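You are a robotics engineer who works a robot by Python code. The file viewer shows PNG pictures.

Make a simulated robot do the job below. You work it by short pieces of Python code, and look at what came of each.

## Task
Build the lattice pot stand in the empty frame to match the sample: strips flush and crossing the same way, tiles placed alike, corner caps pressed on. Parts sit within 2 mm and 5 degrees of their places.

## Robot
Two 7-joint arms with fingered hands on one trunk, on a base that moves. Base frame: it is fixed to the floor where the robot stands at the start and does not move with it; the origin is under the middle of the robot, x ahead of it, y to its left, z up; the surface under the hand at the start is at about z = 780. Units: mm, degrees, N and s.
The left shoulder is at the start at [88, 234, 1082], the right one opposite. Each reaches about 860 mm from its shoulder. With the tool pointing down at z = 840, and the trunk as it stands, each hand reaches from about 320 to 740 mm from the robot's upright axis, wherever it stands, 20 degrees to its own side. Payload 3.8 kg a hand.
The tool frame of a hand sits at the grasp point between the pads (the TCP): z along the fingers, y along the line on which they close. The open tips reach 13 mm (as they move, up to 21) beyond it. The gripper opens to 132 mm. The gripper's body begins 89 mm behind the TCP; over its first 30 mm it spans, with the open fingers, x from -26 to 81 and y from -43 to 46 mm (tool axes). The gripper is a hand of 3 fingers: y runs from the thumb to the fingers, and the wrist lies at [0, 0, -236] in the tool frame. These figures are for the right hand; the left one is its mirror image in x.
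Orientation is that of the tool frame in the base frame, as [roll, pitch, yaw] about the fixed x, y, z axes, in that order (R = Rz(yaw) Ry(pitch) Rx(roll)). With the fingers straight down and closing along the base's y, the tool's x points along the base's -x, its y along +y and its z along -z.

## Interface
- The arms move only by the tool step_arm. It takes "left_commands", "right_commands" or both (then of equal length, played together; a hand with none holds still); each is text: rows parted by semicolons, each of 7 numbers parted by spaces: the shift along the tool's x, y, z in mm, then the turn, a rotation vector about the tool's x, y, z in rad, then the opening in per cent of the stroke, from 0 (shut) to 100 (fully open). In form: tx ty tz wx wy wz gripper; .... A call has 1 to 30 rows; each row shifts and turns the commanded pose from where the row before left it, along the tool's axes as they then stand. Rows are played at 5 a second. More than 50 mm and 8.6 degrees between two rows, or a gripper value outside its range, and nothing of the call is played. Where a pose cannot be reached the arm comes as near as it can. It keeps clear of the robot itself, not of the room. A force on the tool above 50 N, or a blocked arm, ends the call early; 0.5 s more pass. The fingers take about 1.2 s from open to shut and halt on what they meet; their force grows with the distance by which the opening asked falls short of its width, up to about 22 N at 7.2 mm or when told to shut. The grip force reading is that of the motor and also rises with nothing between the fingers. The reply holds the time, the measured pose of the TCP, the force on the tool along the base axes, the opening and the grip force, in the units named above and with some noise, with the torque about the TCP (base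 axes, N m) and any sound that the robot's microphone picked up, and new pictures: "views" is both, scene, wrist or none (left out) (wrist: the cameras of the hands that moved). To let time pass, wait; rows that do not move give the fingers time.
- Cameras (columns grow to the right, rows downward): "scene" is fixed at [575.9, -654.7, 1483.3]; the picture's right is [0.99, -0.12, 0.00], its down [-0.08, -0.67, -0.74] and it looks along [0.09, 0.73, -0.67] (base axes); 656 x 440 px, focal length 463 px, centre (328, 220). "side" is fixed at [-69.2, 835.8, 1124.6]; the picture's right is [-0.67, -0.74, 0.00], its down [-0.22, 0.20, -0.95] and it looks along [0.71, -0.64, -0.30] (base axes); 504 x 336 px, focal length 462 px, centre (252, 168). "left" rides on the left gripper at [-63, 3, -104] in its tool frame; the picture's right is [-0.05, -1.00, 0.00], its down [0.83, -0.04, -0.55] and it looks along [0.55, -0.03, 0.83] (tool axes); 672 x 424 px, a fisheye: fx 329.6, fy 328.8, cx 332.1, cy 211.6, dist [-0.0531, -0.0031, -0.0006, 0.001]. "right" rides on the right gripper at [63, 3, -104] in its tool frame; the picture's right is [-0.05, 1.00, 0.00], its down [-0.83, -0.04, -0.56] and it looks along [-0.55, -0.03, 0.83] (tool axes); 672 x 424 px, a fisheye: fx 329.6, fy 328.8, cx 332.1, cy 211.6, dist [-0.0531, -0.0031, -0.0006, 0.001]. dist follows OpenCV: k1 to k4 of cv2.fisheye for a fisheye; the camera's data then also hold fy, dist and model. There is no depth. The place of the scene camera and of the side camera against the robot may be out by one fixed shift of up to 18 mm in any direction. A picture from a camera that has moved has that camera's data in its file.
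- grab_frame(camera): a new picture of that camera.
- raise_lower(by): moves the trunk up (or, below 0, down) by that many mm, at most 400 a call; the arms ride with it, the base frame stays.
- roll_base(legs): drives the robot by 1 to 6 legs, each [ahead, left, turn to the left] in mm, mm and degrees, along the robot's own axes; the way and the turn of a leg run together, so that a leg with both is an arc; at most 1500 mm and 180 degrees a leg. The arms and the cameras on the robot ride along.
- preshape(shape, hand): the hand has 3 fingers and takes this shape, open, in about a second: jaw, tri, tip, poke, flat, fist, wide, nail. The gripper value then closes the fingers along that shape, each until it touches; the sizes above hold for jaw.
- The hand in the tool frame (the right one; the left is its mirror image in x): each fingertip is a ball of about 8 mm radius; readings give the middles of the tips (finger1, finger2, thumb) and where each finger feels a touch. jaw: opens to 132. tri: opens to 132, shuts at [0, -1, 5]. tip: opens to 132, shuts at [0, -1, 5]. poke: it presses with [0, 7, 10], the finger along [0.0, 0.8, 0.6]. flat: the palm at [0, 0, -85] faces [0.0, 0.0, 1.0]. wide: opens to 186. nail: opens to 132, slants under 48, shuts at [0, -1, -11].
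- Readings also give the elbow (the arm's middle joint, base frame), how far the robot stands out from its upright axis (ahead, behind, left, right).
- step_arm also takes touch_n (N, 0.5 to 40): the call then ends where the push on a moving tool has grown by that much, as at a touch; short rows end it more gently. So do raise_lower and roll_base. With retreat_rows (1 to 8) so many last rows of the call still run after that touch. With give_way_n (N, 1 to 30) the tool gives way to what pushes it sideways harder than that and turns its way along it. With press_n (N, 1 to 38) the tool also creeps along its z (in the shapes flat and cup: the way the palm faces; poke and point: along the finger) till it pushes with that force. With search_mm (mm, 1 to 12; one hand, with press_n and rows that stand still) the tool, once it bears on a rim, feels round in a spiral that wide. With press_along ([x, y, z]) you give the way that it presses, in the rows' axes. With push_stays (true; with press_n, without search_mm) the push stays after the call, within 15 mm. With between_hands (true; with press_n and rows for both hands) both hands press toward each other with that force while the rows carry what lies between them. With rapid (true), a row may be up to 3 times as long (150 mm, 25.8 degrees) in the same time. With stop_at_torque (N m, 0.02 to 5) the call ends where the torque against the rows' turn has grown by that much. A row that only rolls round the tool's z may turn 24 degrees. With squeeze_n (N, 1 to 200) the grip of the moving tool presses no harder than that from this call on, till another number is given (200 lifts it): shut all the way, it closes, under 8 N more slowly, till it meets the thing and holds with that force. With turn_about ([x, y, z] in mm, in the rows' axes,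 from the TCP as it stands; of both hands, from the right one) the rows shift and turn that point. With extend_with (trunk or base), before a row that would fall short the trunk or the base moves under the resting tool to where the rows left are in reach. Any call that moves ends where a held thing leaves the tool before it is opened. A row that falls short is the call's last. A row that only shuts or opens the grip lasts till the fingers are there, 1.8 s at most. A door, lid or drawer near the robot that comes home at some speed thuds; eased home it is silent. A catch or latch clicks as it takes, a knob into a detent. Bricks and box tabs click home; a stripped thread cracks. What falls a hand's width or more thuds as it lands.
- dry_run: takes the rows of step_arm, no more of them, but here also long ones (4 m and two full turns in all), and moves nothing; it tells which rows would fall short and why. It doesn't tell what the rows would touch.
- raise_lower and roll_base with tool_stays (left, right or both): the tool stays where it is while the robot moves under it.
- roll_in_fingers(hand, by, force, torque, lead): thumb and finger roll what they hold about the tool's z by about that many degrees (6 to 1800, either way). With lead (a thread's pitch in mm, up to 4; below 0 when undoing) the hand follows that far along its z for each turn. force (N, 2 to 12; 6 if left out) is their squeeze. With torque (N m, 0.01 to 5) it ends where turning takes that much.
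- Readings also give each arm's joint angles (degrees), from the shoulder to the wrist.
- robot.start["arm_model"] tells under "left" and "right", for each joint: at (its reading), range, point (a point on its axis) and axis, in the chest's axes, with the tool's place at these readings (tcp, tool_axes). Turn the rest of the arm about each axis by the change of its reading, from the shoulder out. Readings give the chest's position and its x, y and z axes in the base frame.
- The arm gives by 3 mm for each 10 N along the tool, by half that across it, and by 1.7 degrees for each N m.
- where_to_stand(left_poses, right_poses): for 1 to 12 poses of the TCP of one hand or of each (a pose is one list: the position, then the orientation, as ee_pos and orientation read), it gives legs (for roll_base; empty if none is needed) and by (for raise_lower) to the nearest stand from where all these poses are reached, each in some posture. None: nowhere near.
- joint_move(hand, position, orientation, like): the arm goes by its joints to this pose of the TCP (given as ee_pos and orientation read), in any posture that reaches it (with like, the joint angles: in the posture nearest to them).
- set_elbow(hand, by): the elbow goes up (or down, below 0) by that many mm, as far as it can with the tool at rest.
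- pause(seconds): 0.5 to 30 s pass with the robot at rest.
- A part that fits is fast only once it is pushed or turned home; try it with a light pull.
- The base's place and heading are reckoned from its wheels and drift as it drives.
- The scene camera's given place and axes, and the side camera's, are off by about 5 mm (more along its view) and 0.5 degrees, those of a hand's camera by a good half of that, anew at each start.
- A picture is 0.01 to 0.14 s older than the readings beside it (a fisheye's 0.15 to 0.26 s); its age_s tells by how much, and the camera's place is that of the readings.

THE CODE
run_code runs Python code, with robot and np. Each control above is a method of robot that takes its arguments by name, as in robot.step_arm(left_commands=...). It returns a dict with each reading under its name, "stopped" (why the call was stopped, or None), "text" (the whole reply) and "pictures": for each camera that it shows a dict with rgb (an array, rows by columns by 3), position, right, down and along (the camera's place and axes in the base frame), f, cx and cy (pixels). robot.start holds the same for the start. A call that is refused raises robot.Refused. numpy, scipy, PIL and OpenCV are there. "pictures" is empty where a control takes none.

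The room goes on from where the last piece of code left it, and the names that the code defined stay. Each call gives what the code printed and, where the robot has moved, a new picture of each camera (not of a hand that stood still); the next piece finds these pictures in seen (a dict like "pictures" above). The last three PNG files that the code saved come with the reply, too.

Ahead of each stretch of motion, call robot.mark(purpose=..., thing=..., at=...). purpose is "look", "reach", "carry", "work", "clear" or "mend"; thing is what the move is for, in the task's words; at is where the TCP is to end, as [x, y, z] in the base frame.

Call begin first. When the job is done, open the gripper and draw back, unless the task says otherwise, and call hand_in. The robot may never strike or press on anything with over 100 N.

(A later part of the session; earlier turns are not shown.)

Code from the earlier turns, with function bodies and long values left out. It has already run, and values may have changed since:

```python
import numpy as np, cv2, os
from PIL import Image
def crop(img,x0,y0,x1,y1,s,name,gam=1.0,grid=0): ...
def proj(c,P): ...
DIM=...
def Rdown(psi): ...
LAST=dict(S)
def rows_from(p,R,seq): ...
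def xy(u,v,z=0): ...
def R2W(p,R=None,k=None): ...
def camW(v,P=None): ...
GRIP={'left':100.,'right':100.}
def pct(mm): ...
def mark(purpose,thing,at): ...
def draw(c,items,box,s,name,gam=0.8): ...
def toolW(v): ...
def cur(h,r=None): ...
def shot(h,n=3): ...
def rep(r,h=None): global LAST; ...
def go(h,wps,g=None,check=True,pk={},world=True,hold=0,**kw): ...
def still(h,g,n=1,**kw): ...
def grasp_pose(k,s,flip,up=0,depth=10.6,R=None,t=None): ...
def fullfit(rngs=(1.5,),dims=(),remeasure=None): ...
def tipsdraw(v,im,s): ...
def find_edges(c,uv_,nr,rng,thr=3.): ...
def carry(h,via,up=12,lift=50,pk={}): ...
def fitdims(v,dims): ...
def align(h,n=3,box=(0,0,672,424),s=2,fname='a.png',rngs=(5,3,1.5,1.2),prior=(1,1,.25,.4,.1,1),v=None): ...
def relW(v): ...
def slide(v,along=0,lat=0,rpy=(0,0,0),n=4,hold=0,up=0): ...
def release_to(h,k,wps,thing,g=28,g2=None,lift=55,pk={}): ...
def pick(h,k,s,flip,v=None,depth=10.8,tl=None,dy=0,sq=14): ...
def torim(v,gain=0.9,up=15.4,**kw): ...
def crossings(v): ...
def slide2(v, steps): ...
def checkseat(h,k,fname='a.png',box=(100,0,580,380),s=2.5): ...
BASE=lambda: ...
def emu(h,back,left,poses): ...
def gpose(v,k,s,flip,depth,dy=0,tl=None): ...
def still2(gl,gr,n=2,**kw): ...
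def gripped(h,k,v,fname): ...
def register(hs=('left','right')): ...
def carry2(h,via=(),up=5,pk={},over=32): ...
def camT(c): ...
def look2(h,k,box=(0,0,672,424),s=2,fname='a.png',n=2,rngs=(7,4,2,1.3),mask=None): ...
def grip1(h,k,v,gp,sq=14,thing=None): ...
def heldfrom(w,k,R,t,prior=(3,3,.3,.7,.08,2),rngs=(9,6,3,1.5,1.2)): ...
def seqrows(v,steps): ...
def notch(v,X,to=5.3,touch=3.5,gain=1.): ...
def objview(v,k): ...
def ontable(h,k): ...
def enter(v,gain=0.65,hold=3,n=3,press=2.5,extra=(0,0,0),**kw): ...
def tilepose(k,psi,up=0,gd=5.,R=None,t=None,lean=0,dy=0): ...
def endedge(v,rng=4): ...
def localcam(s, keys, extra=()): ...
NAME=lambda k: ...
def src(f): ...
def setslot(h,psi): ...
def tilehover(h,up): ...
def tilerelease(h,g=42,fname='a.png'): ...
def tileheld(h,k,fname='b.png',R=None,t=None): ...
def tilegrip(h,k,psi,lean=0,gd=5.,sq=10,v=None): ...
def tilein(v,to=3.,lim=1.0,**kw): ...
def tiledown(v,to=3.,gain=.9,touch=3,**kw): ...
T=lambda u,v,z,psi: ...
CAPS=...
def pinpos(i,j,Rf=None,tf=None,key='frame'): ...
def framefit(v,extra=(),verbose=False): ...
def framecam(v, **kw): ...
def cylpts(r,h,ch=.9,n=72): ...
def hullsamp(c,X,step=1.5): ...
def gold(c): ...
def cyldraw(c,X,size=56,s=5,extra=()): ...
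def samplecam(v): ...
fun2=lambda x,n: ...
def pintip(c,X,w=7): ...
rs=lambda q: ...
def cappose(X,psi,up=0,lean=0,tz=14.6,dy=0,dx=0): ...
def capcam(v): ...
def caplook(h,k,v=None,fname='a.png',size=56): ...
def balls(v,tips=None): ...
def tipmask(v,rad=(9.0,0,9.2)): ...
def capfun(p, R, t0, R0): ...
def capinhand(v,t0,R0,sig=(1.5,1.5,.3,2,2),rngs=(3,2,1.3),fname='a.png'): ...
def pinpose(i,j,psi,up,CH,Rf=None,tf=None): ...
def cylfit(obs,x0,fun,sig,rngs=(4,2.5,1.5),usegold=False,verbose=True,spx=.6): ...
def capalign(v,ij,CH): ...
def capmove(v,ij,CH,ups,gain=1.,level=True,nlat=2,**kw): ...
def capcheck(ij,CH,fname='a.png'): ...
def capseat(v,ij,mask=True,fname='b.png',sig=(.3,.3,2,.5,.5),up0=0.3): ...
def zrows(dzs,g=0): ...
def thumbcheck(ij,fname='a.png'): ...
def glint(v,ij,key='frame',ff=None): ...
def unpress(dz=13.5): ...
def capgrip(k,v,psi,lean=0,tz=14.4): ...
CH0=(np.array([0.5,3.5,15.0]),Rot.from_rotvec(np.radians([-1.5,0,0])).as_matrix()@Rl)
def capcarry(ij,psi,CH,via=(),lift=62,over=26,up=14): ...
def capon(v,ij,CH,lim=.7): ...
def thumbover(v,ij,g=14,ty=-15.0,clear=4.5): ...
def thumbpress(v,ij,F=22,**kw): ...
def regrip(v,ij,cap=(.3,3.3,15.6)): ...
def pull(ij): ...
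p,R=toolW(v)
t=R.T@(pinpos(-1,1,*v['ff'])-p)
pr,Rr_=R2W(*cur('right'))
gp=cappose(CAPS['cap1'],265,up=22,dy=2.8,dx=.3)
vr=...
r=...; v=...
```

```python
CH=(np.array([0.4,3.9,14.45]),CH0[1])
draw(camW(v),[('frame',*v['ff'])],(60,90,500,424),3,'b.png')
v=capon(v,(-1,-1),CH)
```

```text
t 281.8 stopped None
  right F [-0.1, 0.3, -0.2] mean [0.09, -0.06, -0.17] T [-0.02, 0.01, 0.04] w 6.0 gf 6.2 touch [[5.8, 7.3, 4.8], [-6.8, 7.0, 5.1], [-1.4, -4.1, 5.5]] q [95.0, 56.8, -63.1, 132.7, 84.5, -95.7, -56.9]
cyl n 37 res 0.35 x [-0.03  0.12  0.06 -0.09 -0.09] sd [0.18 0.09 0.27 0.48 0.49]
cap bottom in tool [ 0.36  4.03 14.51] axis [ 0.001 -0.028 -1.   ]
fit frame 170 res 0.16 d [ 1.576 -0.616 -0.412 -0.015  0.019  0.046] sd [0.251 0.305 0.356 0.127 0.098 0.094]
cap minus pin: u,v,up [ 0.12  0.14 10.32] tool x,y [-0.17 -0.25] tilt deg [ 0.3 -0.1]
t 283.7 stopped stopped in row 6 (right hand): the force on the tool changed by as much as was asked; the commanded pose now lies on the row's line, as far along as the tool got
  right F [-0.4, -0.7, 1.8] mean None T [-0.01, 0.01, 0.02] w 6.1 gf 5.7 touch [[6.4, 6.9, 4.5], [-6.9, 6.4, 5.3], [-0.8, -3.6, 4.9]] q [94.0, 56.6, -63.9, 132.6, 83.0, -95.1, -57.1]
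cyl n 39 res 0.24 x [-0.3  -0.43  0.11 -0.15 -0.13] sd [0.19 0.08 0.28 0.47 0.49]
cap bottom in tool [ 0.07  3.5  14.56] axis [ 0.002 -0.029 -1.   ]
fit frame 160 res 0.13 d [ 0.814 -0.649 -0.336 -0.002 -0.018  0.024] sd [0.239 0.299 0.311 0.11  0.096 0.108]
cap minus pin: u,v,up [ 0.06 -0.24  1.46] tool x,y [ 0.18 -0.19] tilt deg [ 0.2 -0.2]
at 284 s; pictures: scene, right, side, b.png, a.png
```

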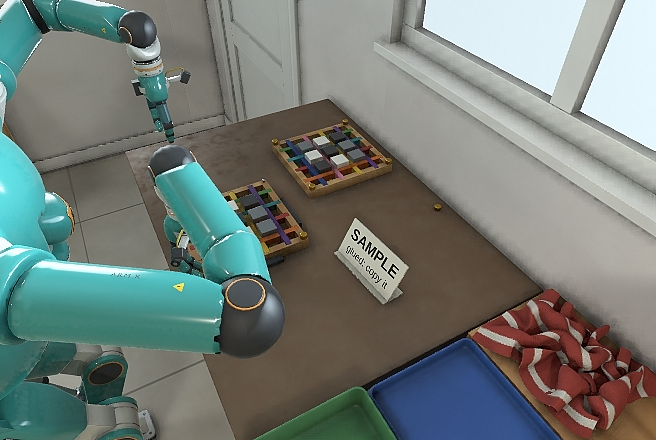

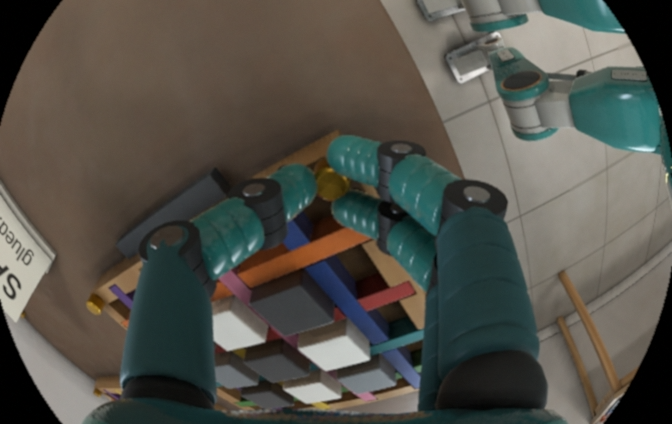

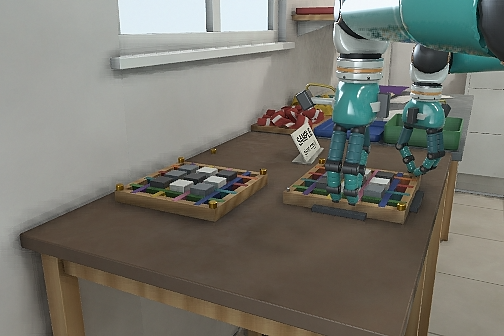

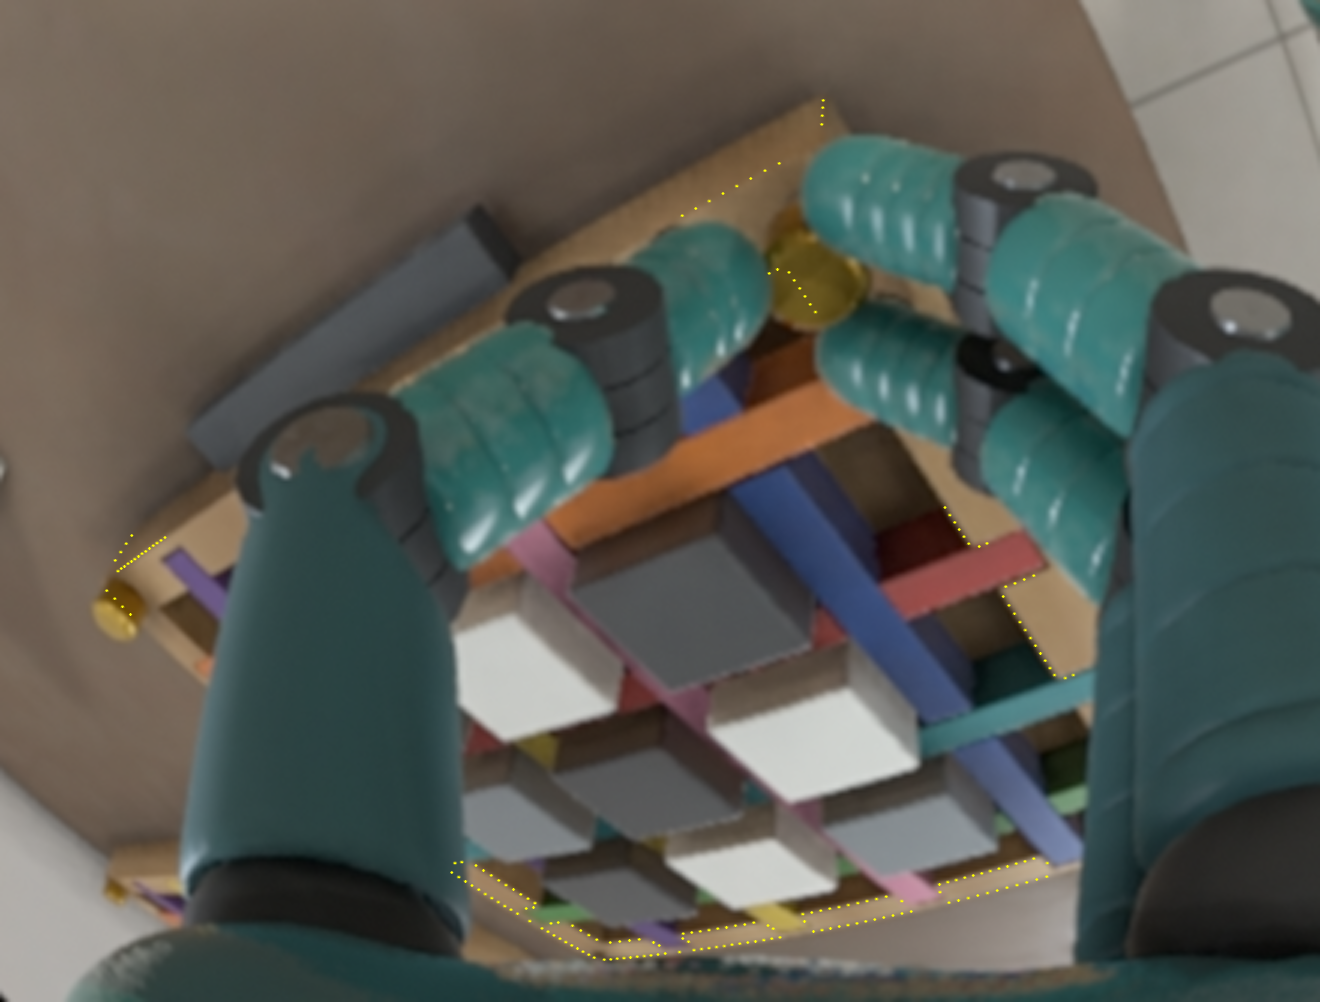

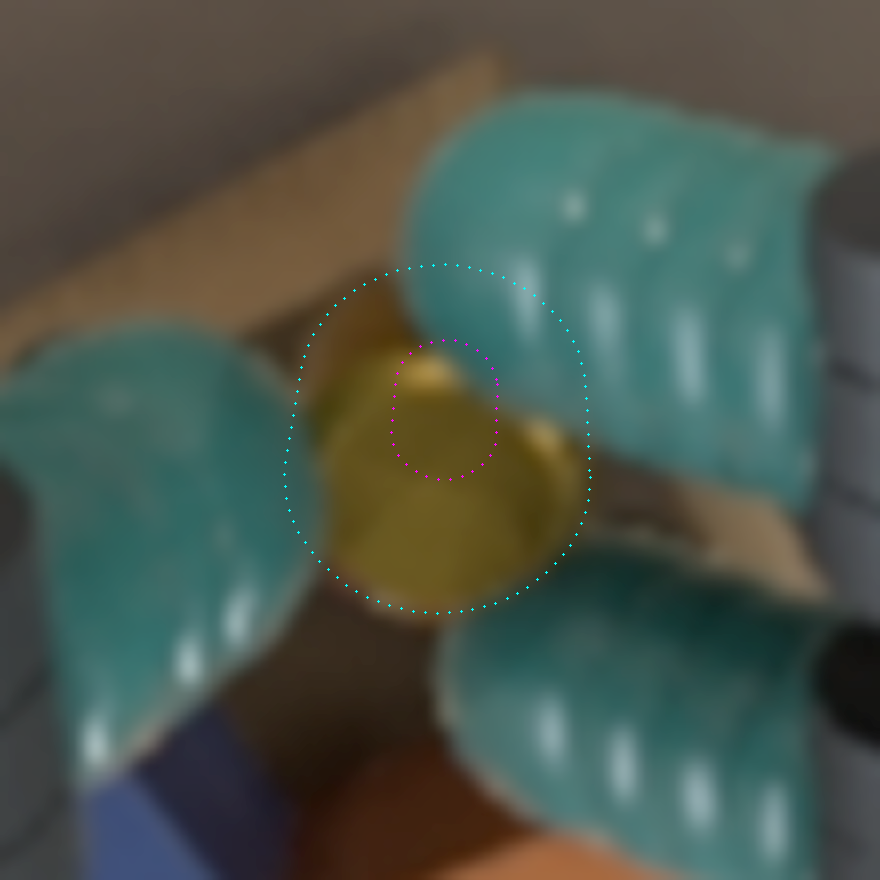

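```python
thumbover(v,(-1,-1)); v=thumbcheck((-1,-1))
v,r=thumbpress(v,(-1,-1))
```

```text
t 285.7 stopped None
  right F [-0.5, -0.5, 0.0] mean None T [0.02, 0.05, 0.03] w 14.5 gf 0.0 touch None q [95.8, 54.9, -63.1, 135.2, 85.2, -96.7, -52.5]
  >> ['heard: snap']
fit frame 288 res 0.14 d [-0.957  0.777 -0.073 -0.032  0.053  0.181] sd [0.168 0.228 0.257 0.096 0.082 0.064]
cap top in tool [ -0.05 -12.66  18.27]
glint height [13.16 13.07 13.15]
t 287.4 stopped None
  right F [0.0, -0.9, 23.5] mean [1.92, -1.93, 18.28] T [-0.13, -0.39, -0.03] w 13.6 gf 0.2 touch [None, None, [1.0, -15.7, 14.3]] q [95.6, 54.8, -63.5, 135.3, 83.7, -96.8, -52.4]
fit frame 299 res 0.17 d [ 1.358  0.55   0.514  0.006 -0.021  0.098] sd [0.17  0.214 0.23  0.087 0.08  0.063]
cap top in tool [  0.65 -12.58  15.54]
glint height [13.01 12.99 12.84]
at 287 s; pictures: scene, right, side, a.png, b.png
```

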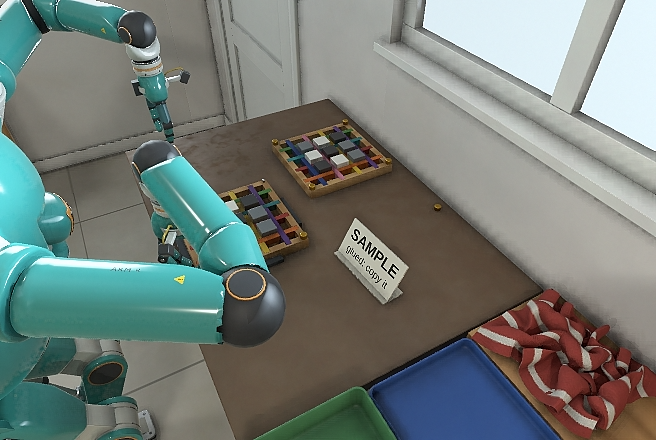

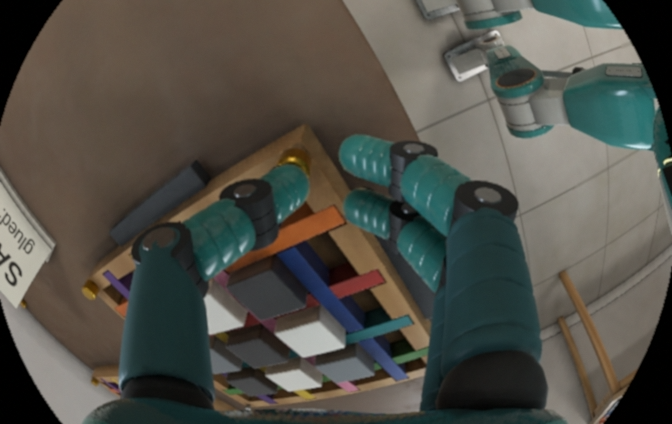

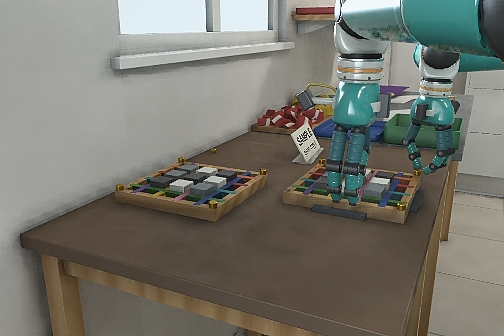

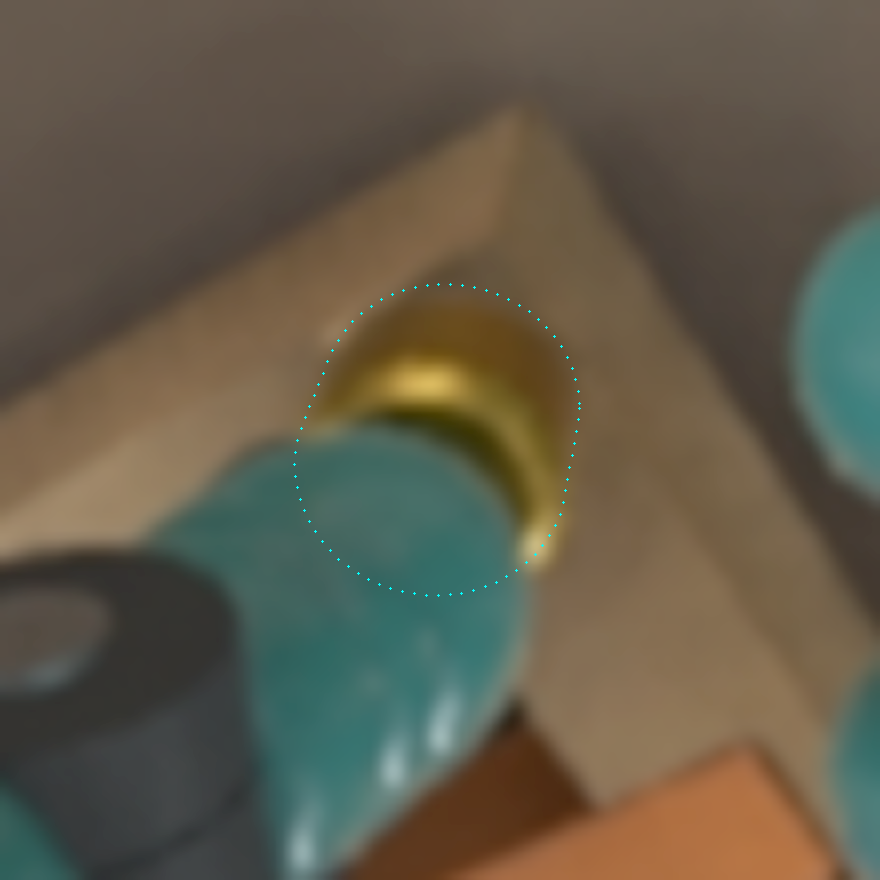

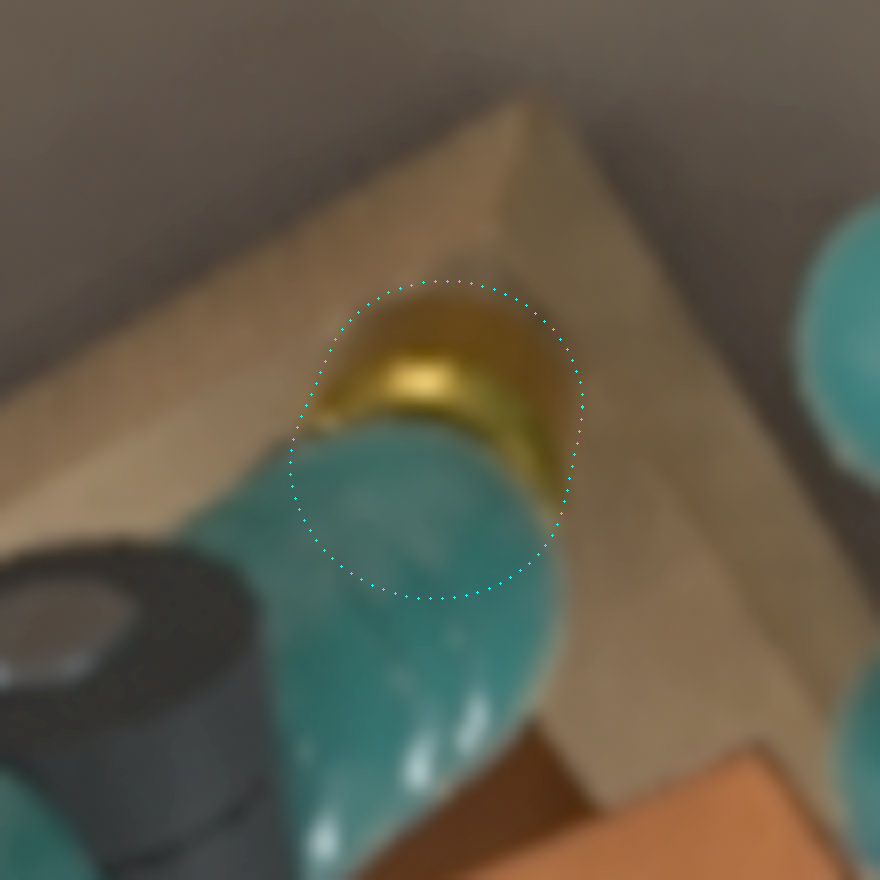

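```python
r=robot.step_arm(right_commands=zrows([0]*4,GRIP['right']),press_n=33); rep(r,'right')
v=thumbcheck((-1,-1),'b.png'); glint(v,(-1,-1))
```

```text
t 288.6 stopped None
  right F [-1.1, -3.9, 33.4] mean [0.05, -3.29, 30.54] T [-0.13, -0.54, -0.07] w 14.8 gf 0.0 touch [None, None, [0.8, -16.7, 14.4]] q [95.6, 54.5, -63.7, 135.4, 83.2, -97.1, -51.9]
fit frame 302 res 0.15 d [ 2.019  0.609  0.486  0.011 -0.047  0.116] sd [0.167 0.203 0.223 0.086 0.079 0.06 ]
cap top in tool [  0.7  -13.09  15.25]
glint height [13.12 13.19 12.9 ]
at 289 s; pictures: scene, side, b.png
```

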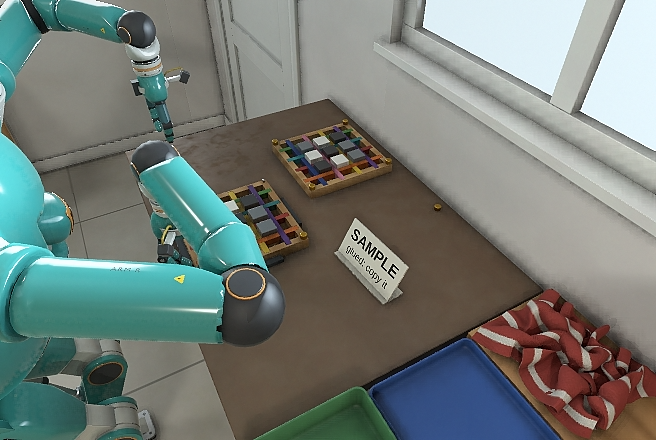

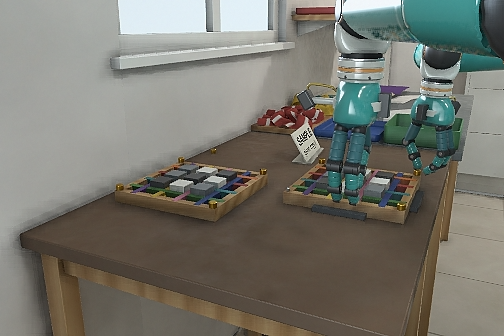

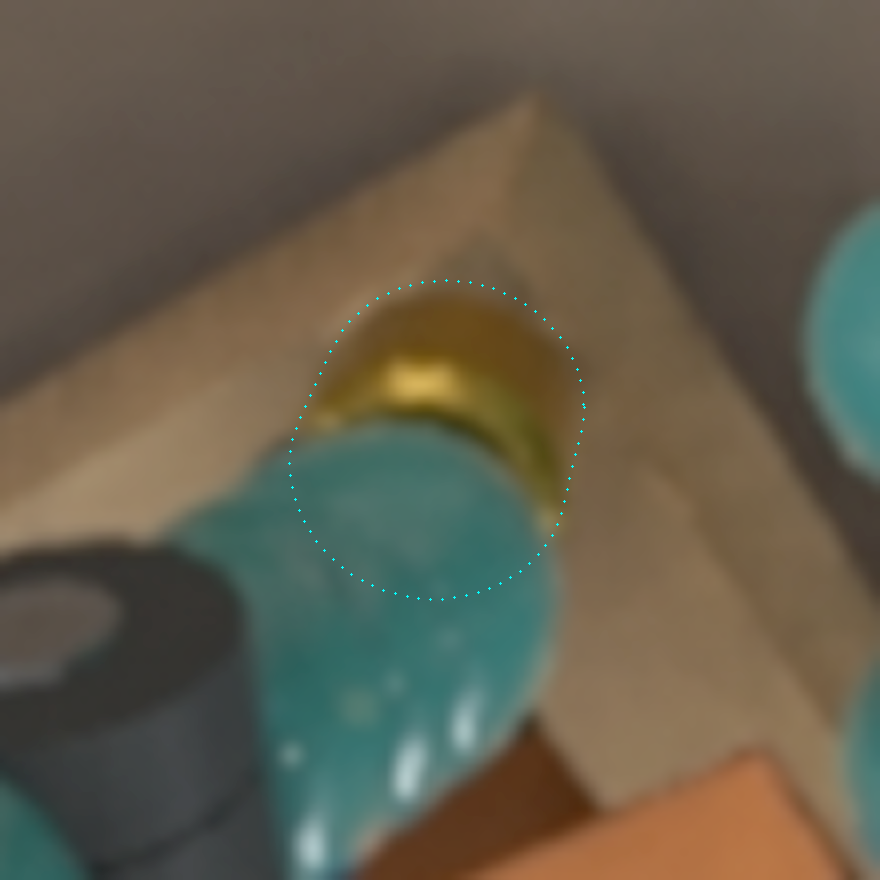

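```python
unpress(19); v=thumbcheck((-1,-1))
r=regrip(v,(-1,-1),cap=(.3,3.3,15.9)); v=thumbcheck((-1,-1),'b.png'); glint(v,(-1,-1))
x=capseat(v,(-1,-1),fname='c.png',up0=1.)
```

```text
t 289.5 stopped None
  right F [-0.1, 1.7, -0.5] mean None T [0.01, 0.01, 0.01] w 13.8 gf 0.1 touch None q [95.8, 55.2, -62.6, 135.4, 85.4, -96.7, -52.4]
fit frame 310 res 0.15 d [ 1.496 -0.846 -0.095 -0.01   0.085  0.122] sd [0.17  0.245 0.268 0.097 0.082 0.066]
cap top in tool [ -0.09 -14.94  20.59]
t 291.2 stopped None
  right F [-0.7, 0.5, 0.0] mean None T [-0.03, -0.01, -0.01] w 14.2 gf 0.0 touch None q [93.7, 56.6, -63.4, 132.8, 82.9, -95.2, -56.8]
fit frame 188 res 0.17 d [ 1.616 -1.784 -0.766  0.015 -0.052  0.034] sd [0.223 0.28  0.312 0.116 0.092 0.082]
cap top in tool [1.01 2.66 6.99]
glint height [13.16 12.85 12.67]
cyl n 51 res 0.24 x [0.28 0.26 0.86 0.05 0.08] sd [0.1  0.21 0.42 0.49 0.47]
at 291 s; pictures: scene, right, side, a.png, b.png, c.png
```

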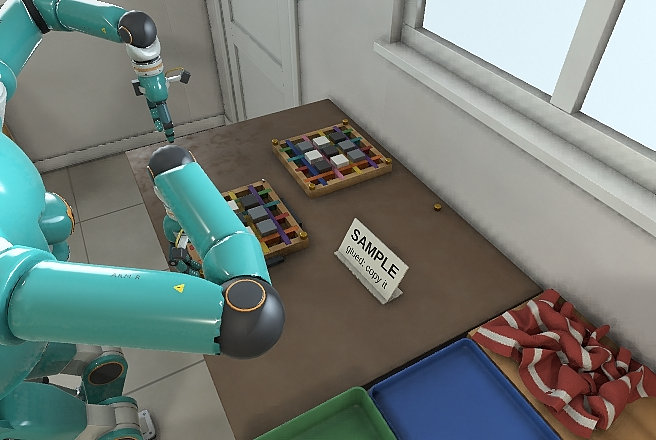

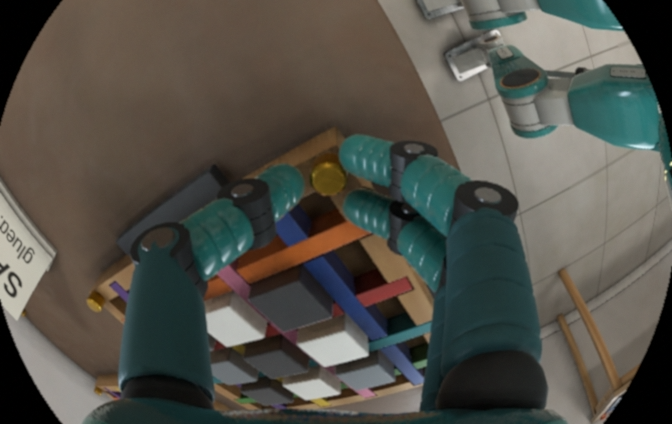

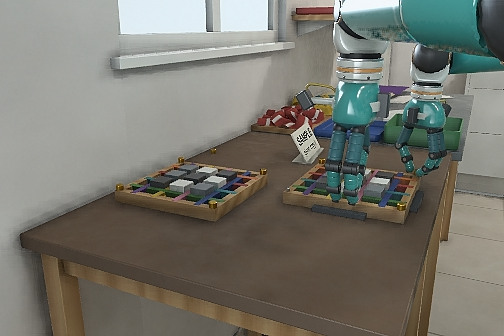

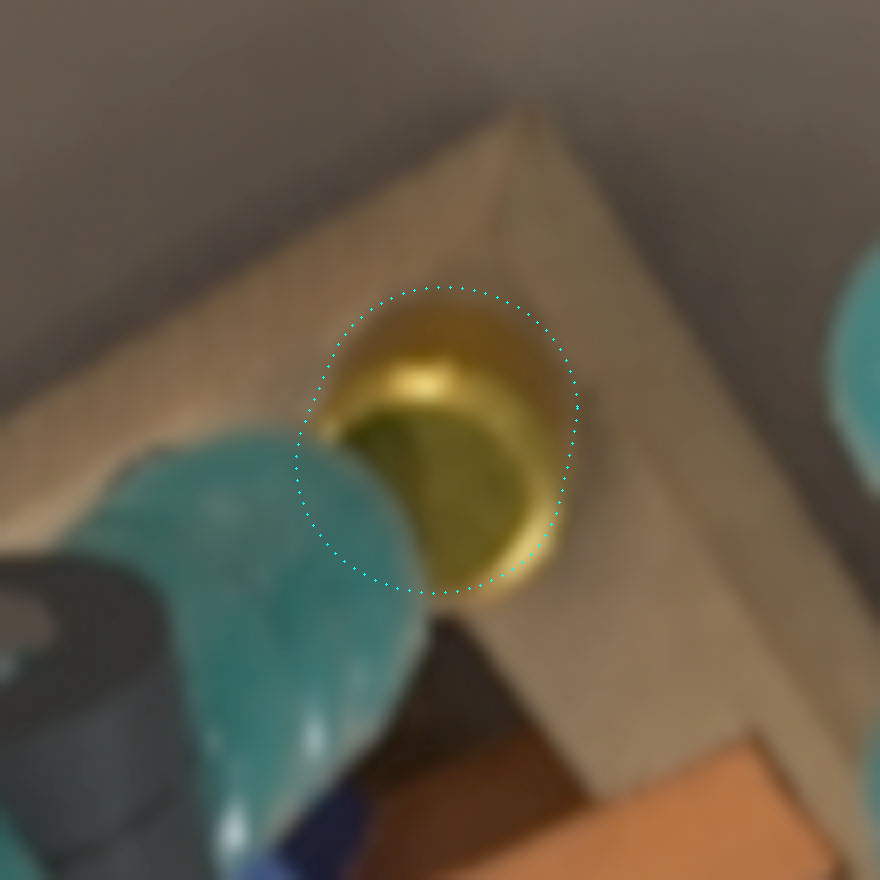

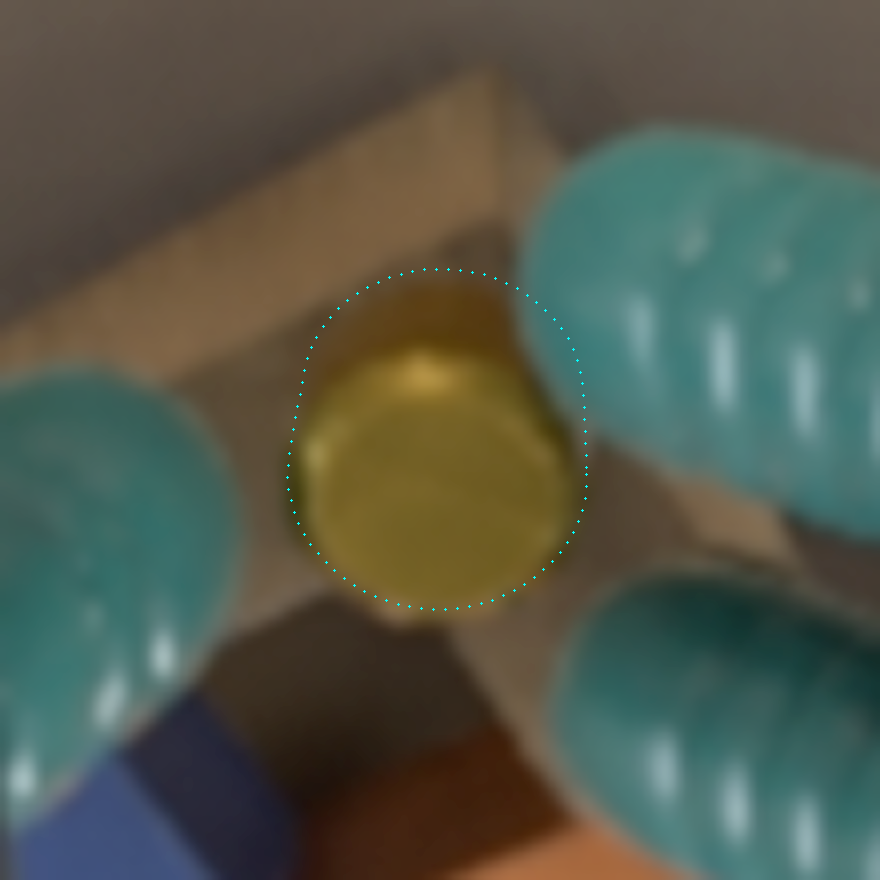

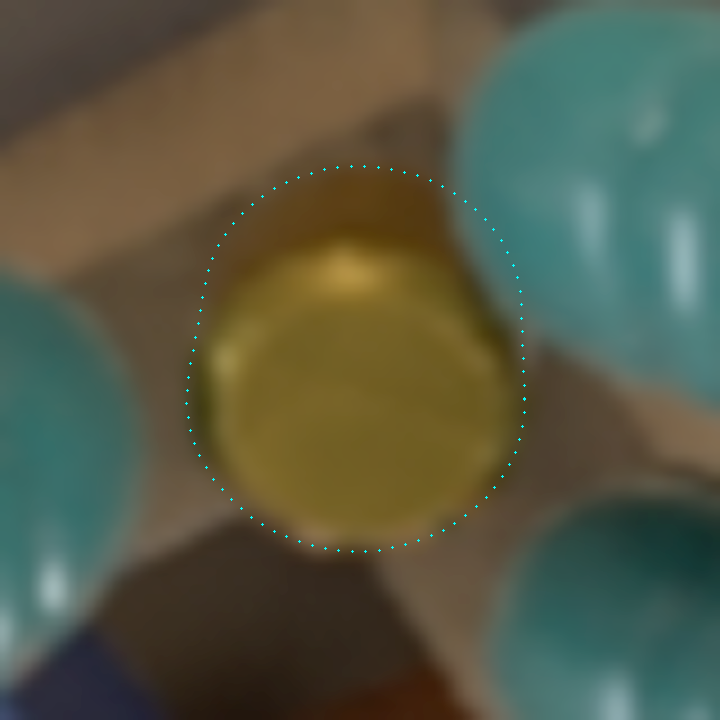

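```python
g=GRIP['right']
r=robot.step_arm(right_commands='0.2 -0.2 1.1 0 0 0 %.2f; 0.2 -0.2 1.1 0 0 0 %.2f; 0 0 0 0 0 0 %.2f'%(g,g,g),touch_n=3); rep(r,'right')
v=thumbcheck((-1,-1),'b.png')
r=still('right',0,3,squeeze_n=6)
v=thumbcheck((-1,-1),'c.png')
r=robot.step_arm(right_commands=zrows([-1.3,-1.3,-1.3,0,0]),touch_n=4); rep(r,'right')
v=thumbcheck((-1,-1))
```

```text
t 292.1 stopped None
  right F [-0.1, -1.2, 1.2] mean None T [-0.01, -0.01, -0.02] w 14.2 gf 0.0 touch [None, [-9.1, 14.1, 13.7], [-4.1, -18.2, 15.0]] q [93.4, 56.8, -63.4, 132.9, 82.6, -95.1, -57.1]
fit frame 193 res 0.17 d [ 1.354 -0.686 -0.055 -0.056 -0.001  0.022] sd [0.212 0.28  0.297 0.111 0.091 0.087]
cap top in tool [-0.55  3.72  4.18]
t 293.1 stopped None
  right F [0.6, -0.4, 3.9] mean [-0.41, -0.17, 2.7] T [0.02, 0.03, -0.03] w 5.7 gf 5.7 touch [[6.8, 7.4, 8.0], [-7.3, 8.9, 7.6], [-0.4, -5.0, 4.5]] q [93.4, 56.8, -63.5, 132.9, 82.6, -95.1, -57.1]
fit frame 156 res 0.16 d [ 1.572 -0.7   -0.434 -0.036 -0.03   0.01 ] sd [0.245 0.314 0.329 0.116 0.097 0.105]
cap top in tool [-0.63  3.83  4.43]
t 294.6 stopped stopped in row 5 (right hand): the force on the tool changed by as much as was asked; the commanded pose now lies on the row's line, as far along as the tool got
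  right F [-0.8, -0.2, -1.8] mean [0.61, 0.25, -4.23] T [-0.01, 0.01, -0.02] w 4.3 gf 6.3 touch [[5.0, 7.0, 5.7], [-5.9, 9.4, 5.2], [-1.3, -4.0, 4.8]] q [93.5, 56.8, -63.3, 132.9, 82.8, -95.2, -57.1]
fit frame 157 res 0.14 d [ 0.931 -0.064 -1.119 -0.023 -0.006  0.083] sd [0.255 0.345 0.356 0.123 0.098 0.115]
cap top in tool [-0.85  4.16  5.44]
at 295 s; pictures: scene, right, side, b.png, c.png, a.png
```

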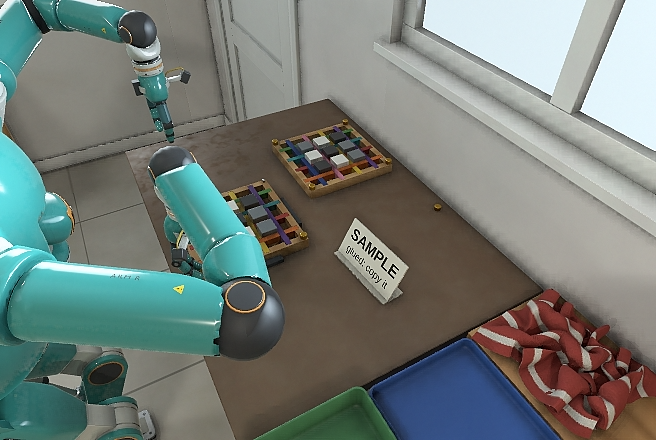

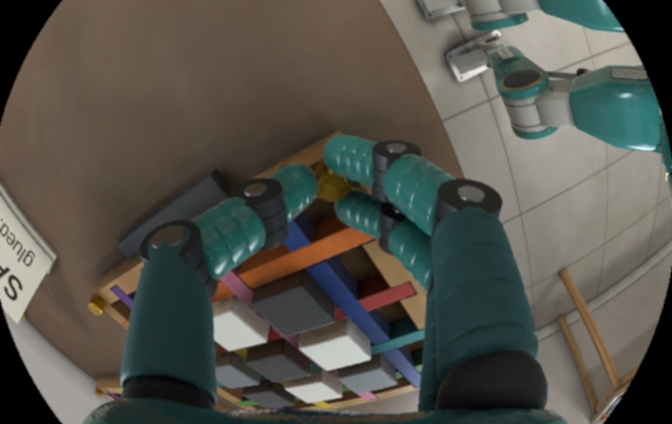

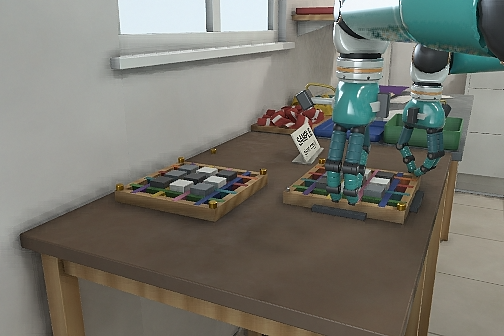

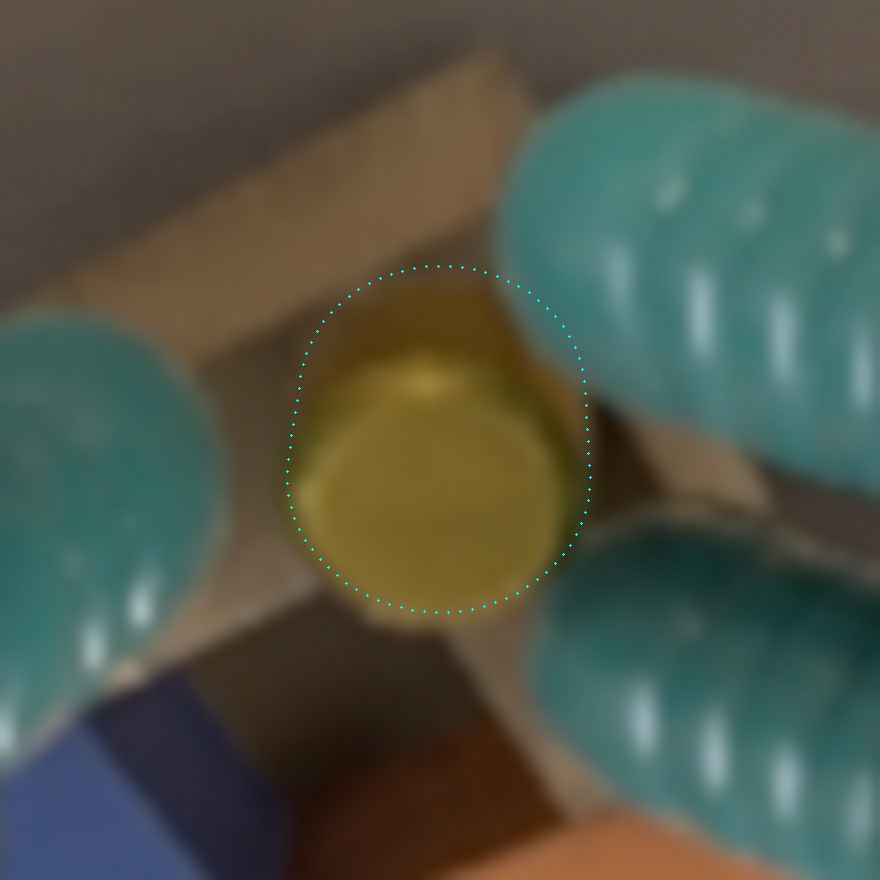

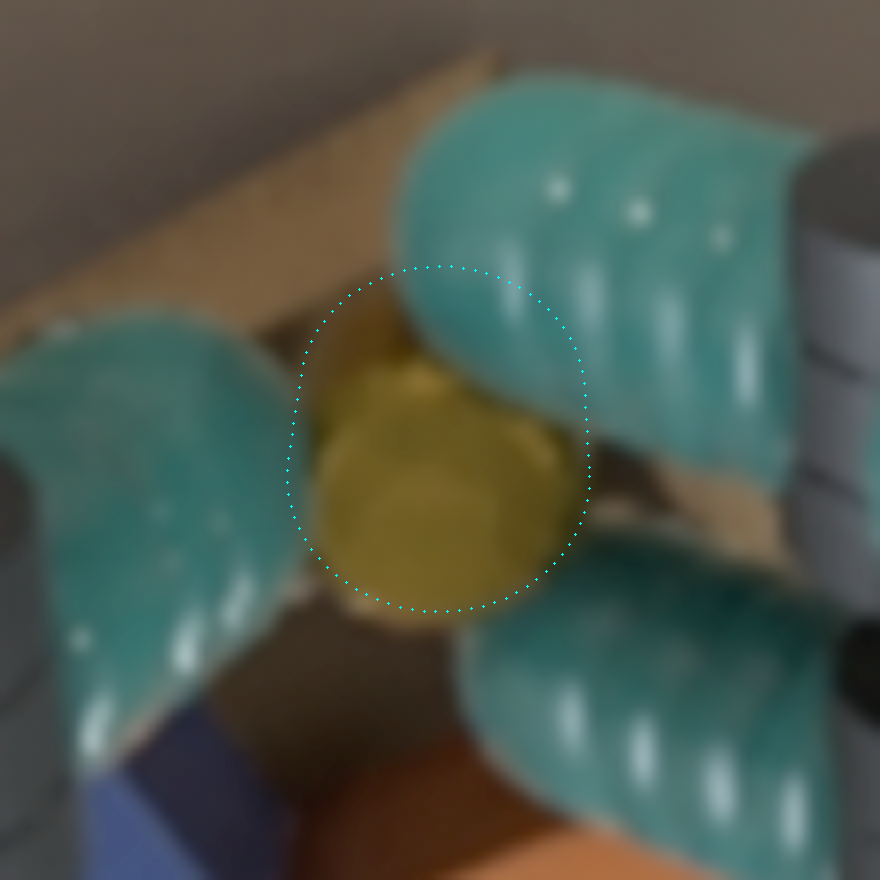

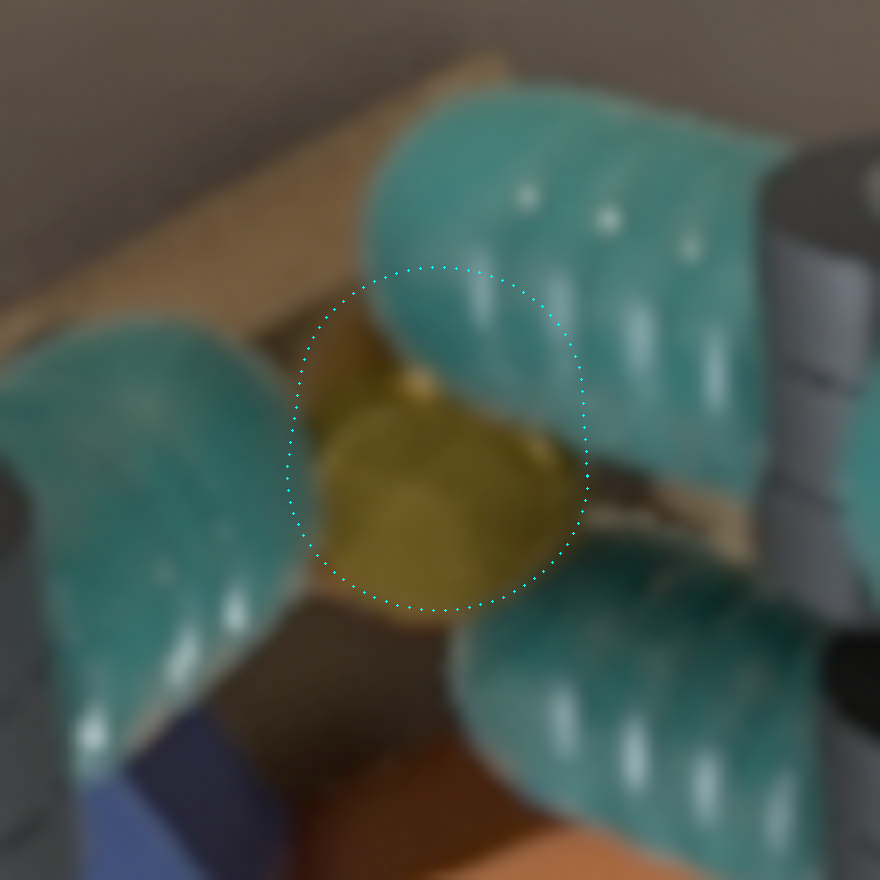

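```python
mark('mend','corner cap',R2W(*cur('right'))[0]+[0,0,3])
r=robot.step_arm(right_commands=zrows([0,-1,-1,-1,-.8,-.8,0,0]),touch_n=4.5,squeeze_n=12); rep(r,'right')
v=thumbcheck((-1,-1))
```

```text
t 296.7 stopped None
  right F [-0.1, 1.9, 1.9] mean [0.88, 2.3, 1.03] T [0.03, -0.02, -0.01] w 0.1 gf 7.0 touch [None, [-7.4, 7.6, 13.3], [1.5, -2.9, 7.8]] q [94.1, 57.0, -62.7, 133.1, 83.8, -95.5, -56.9]
fit frame 180 res 0.18 d [ 0.506  0.569  0.978 -0.008 -0.026 -0.092] sd [0.264 0.355 0.325 0.102 0.1   0.152]
cap top in tool [-0.59  4.55 11.13]
at 297 s; pictures: scene, right, side, a.png
```

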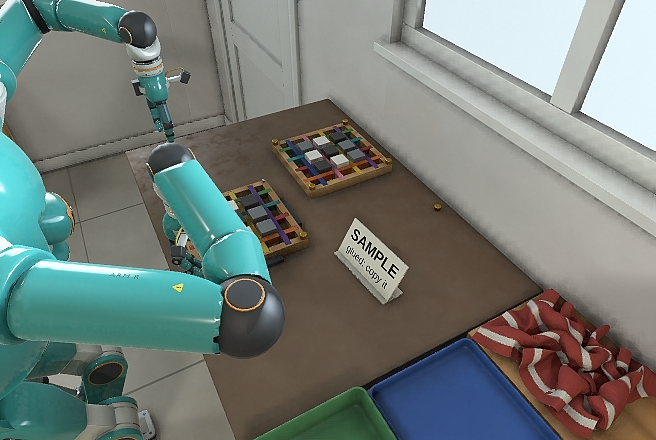

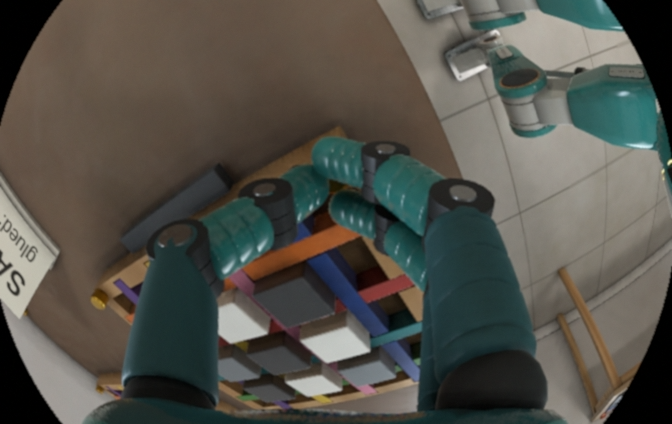

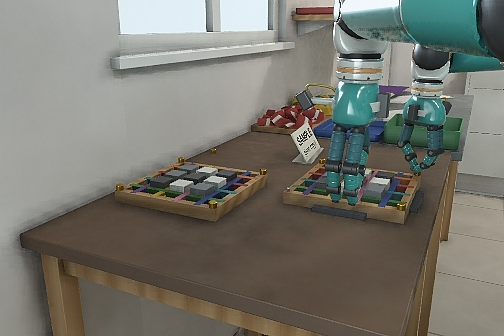

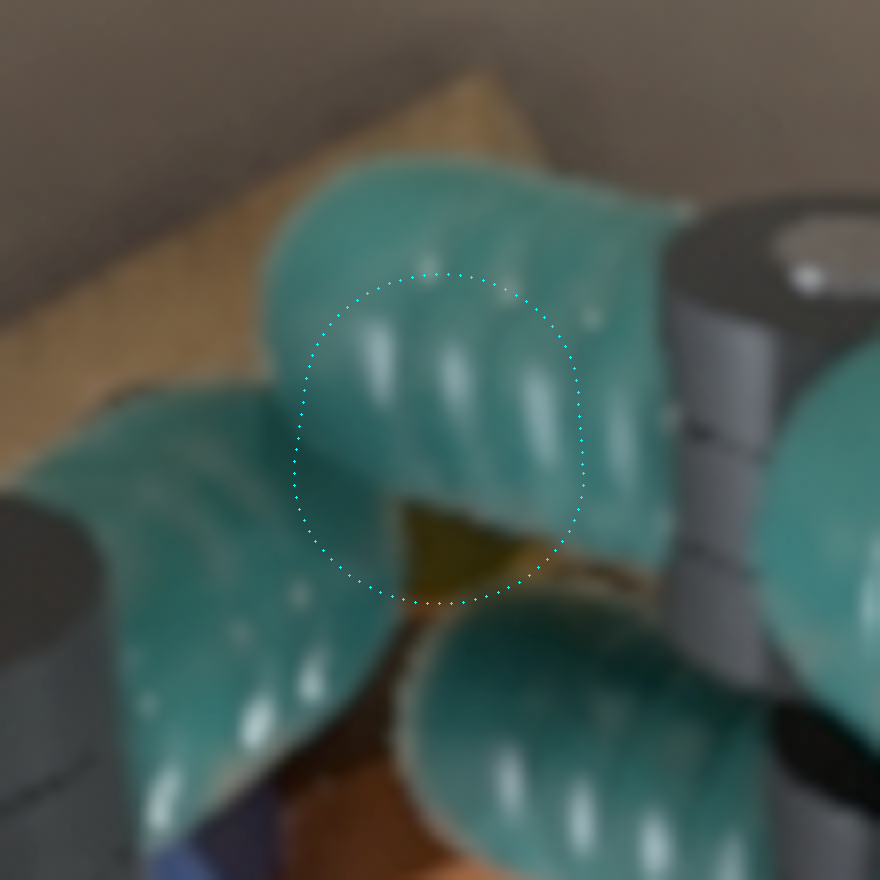

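```python
VC=[]
pr,Rr_=R2W(*cur('right'))
mark('clear','corner cap',xy(455,-215,850))
r=go('right',[(pr+[0,0,22],Rr_),(xy(455,-215,852),Rdown(258))],g=pct(25),pk=dict(gspan=(0,0.4),blend=18),hold=2)
v=shot('right',8); v['ff']=framefit(v,verbose=True); VC.append(v); c=camW(v)
ims=[]
for ij in((-1,-1),(1,-1)):
    P=pinpos(*ij,*v['ff']); print(ij,proj(c,P[None]))
    im=cyldraw(c,cylpts(DIM['cr'],DIM['ch'])+P,size=60,s=10); ims.append((255*(im/255.)**.75).astype(np.uint8))
Image.fromarray(np.hstack(ims)).save('a.png'); draw(c,[('frame',*v['ff'])],(0,0,672,424),2,'b.png')
sd=shot('side',24); crop(sd['f32'],270,150,440,230,8,'c.png',gam=.8)
```

```text
t 298.3 stopped None
  right F [-0.2, 0.2, -1.0] mean [-0.04, 0.38, 0.11] T [-0.01, 0.0, 0.0] w 24.1 gf 0.0 touch None q [96.9, 58.0, -59.9, 112.3, 87.6, -96.8, -70.6]
  rows 7 uvz [ 455.  -215.4  848.9] psi 257.9 err [ 0.16 -0.4  -3.06] [-0.48  0.21 -0.08]
fit frame 450 res 0.13 d [ 0.093 -0.324 -0.166 -0.055  0.016  0.037] sd [0.09  0.114 0.135 0.076 0.087 0.055]
(-1, -1) [[513.555  74.943]]
(1, -1) [[216.04  267.233]]
at 298 s; pictures: scene, right, side, a.png, b.png, c.png
```

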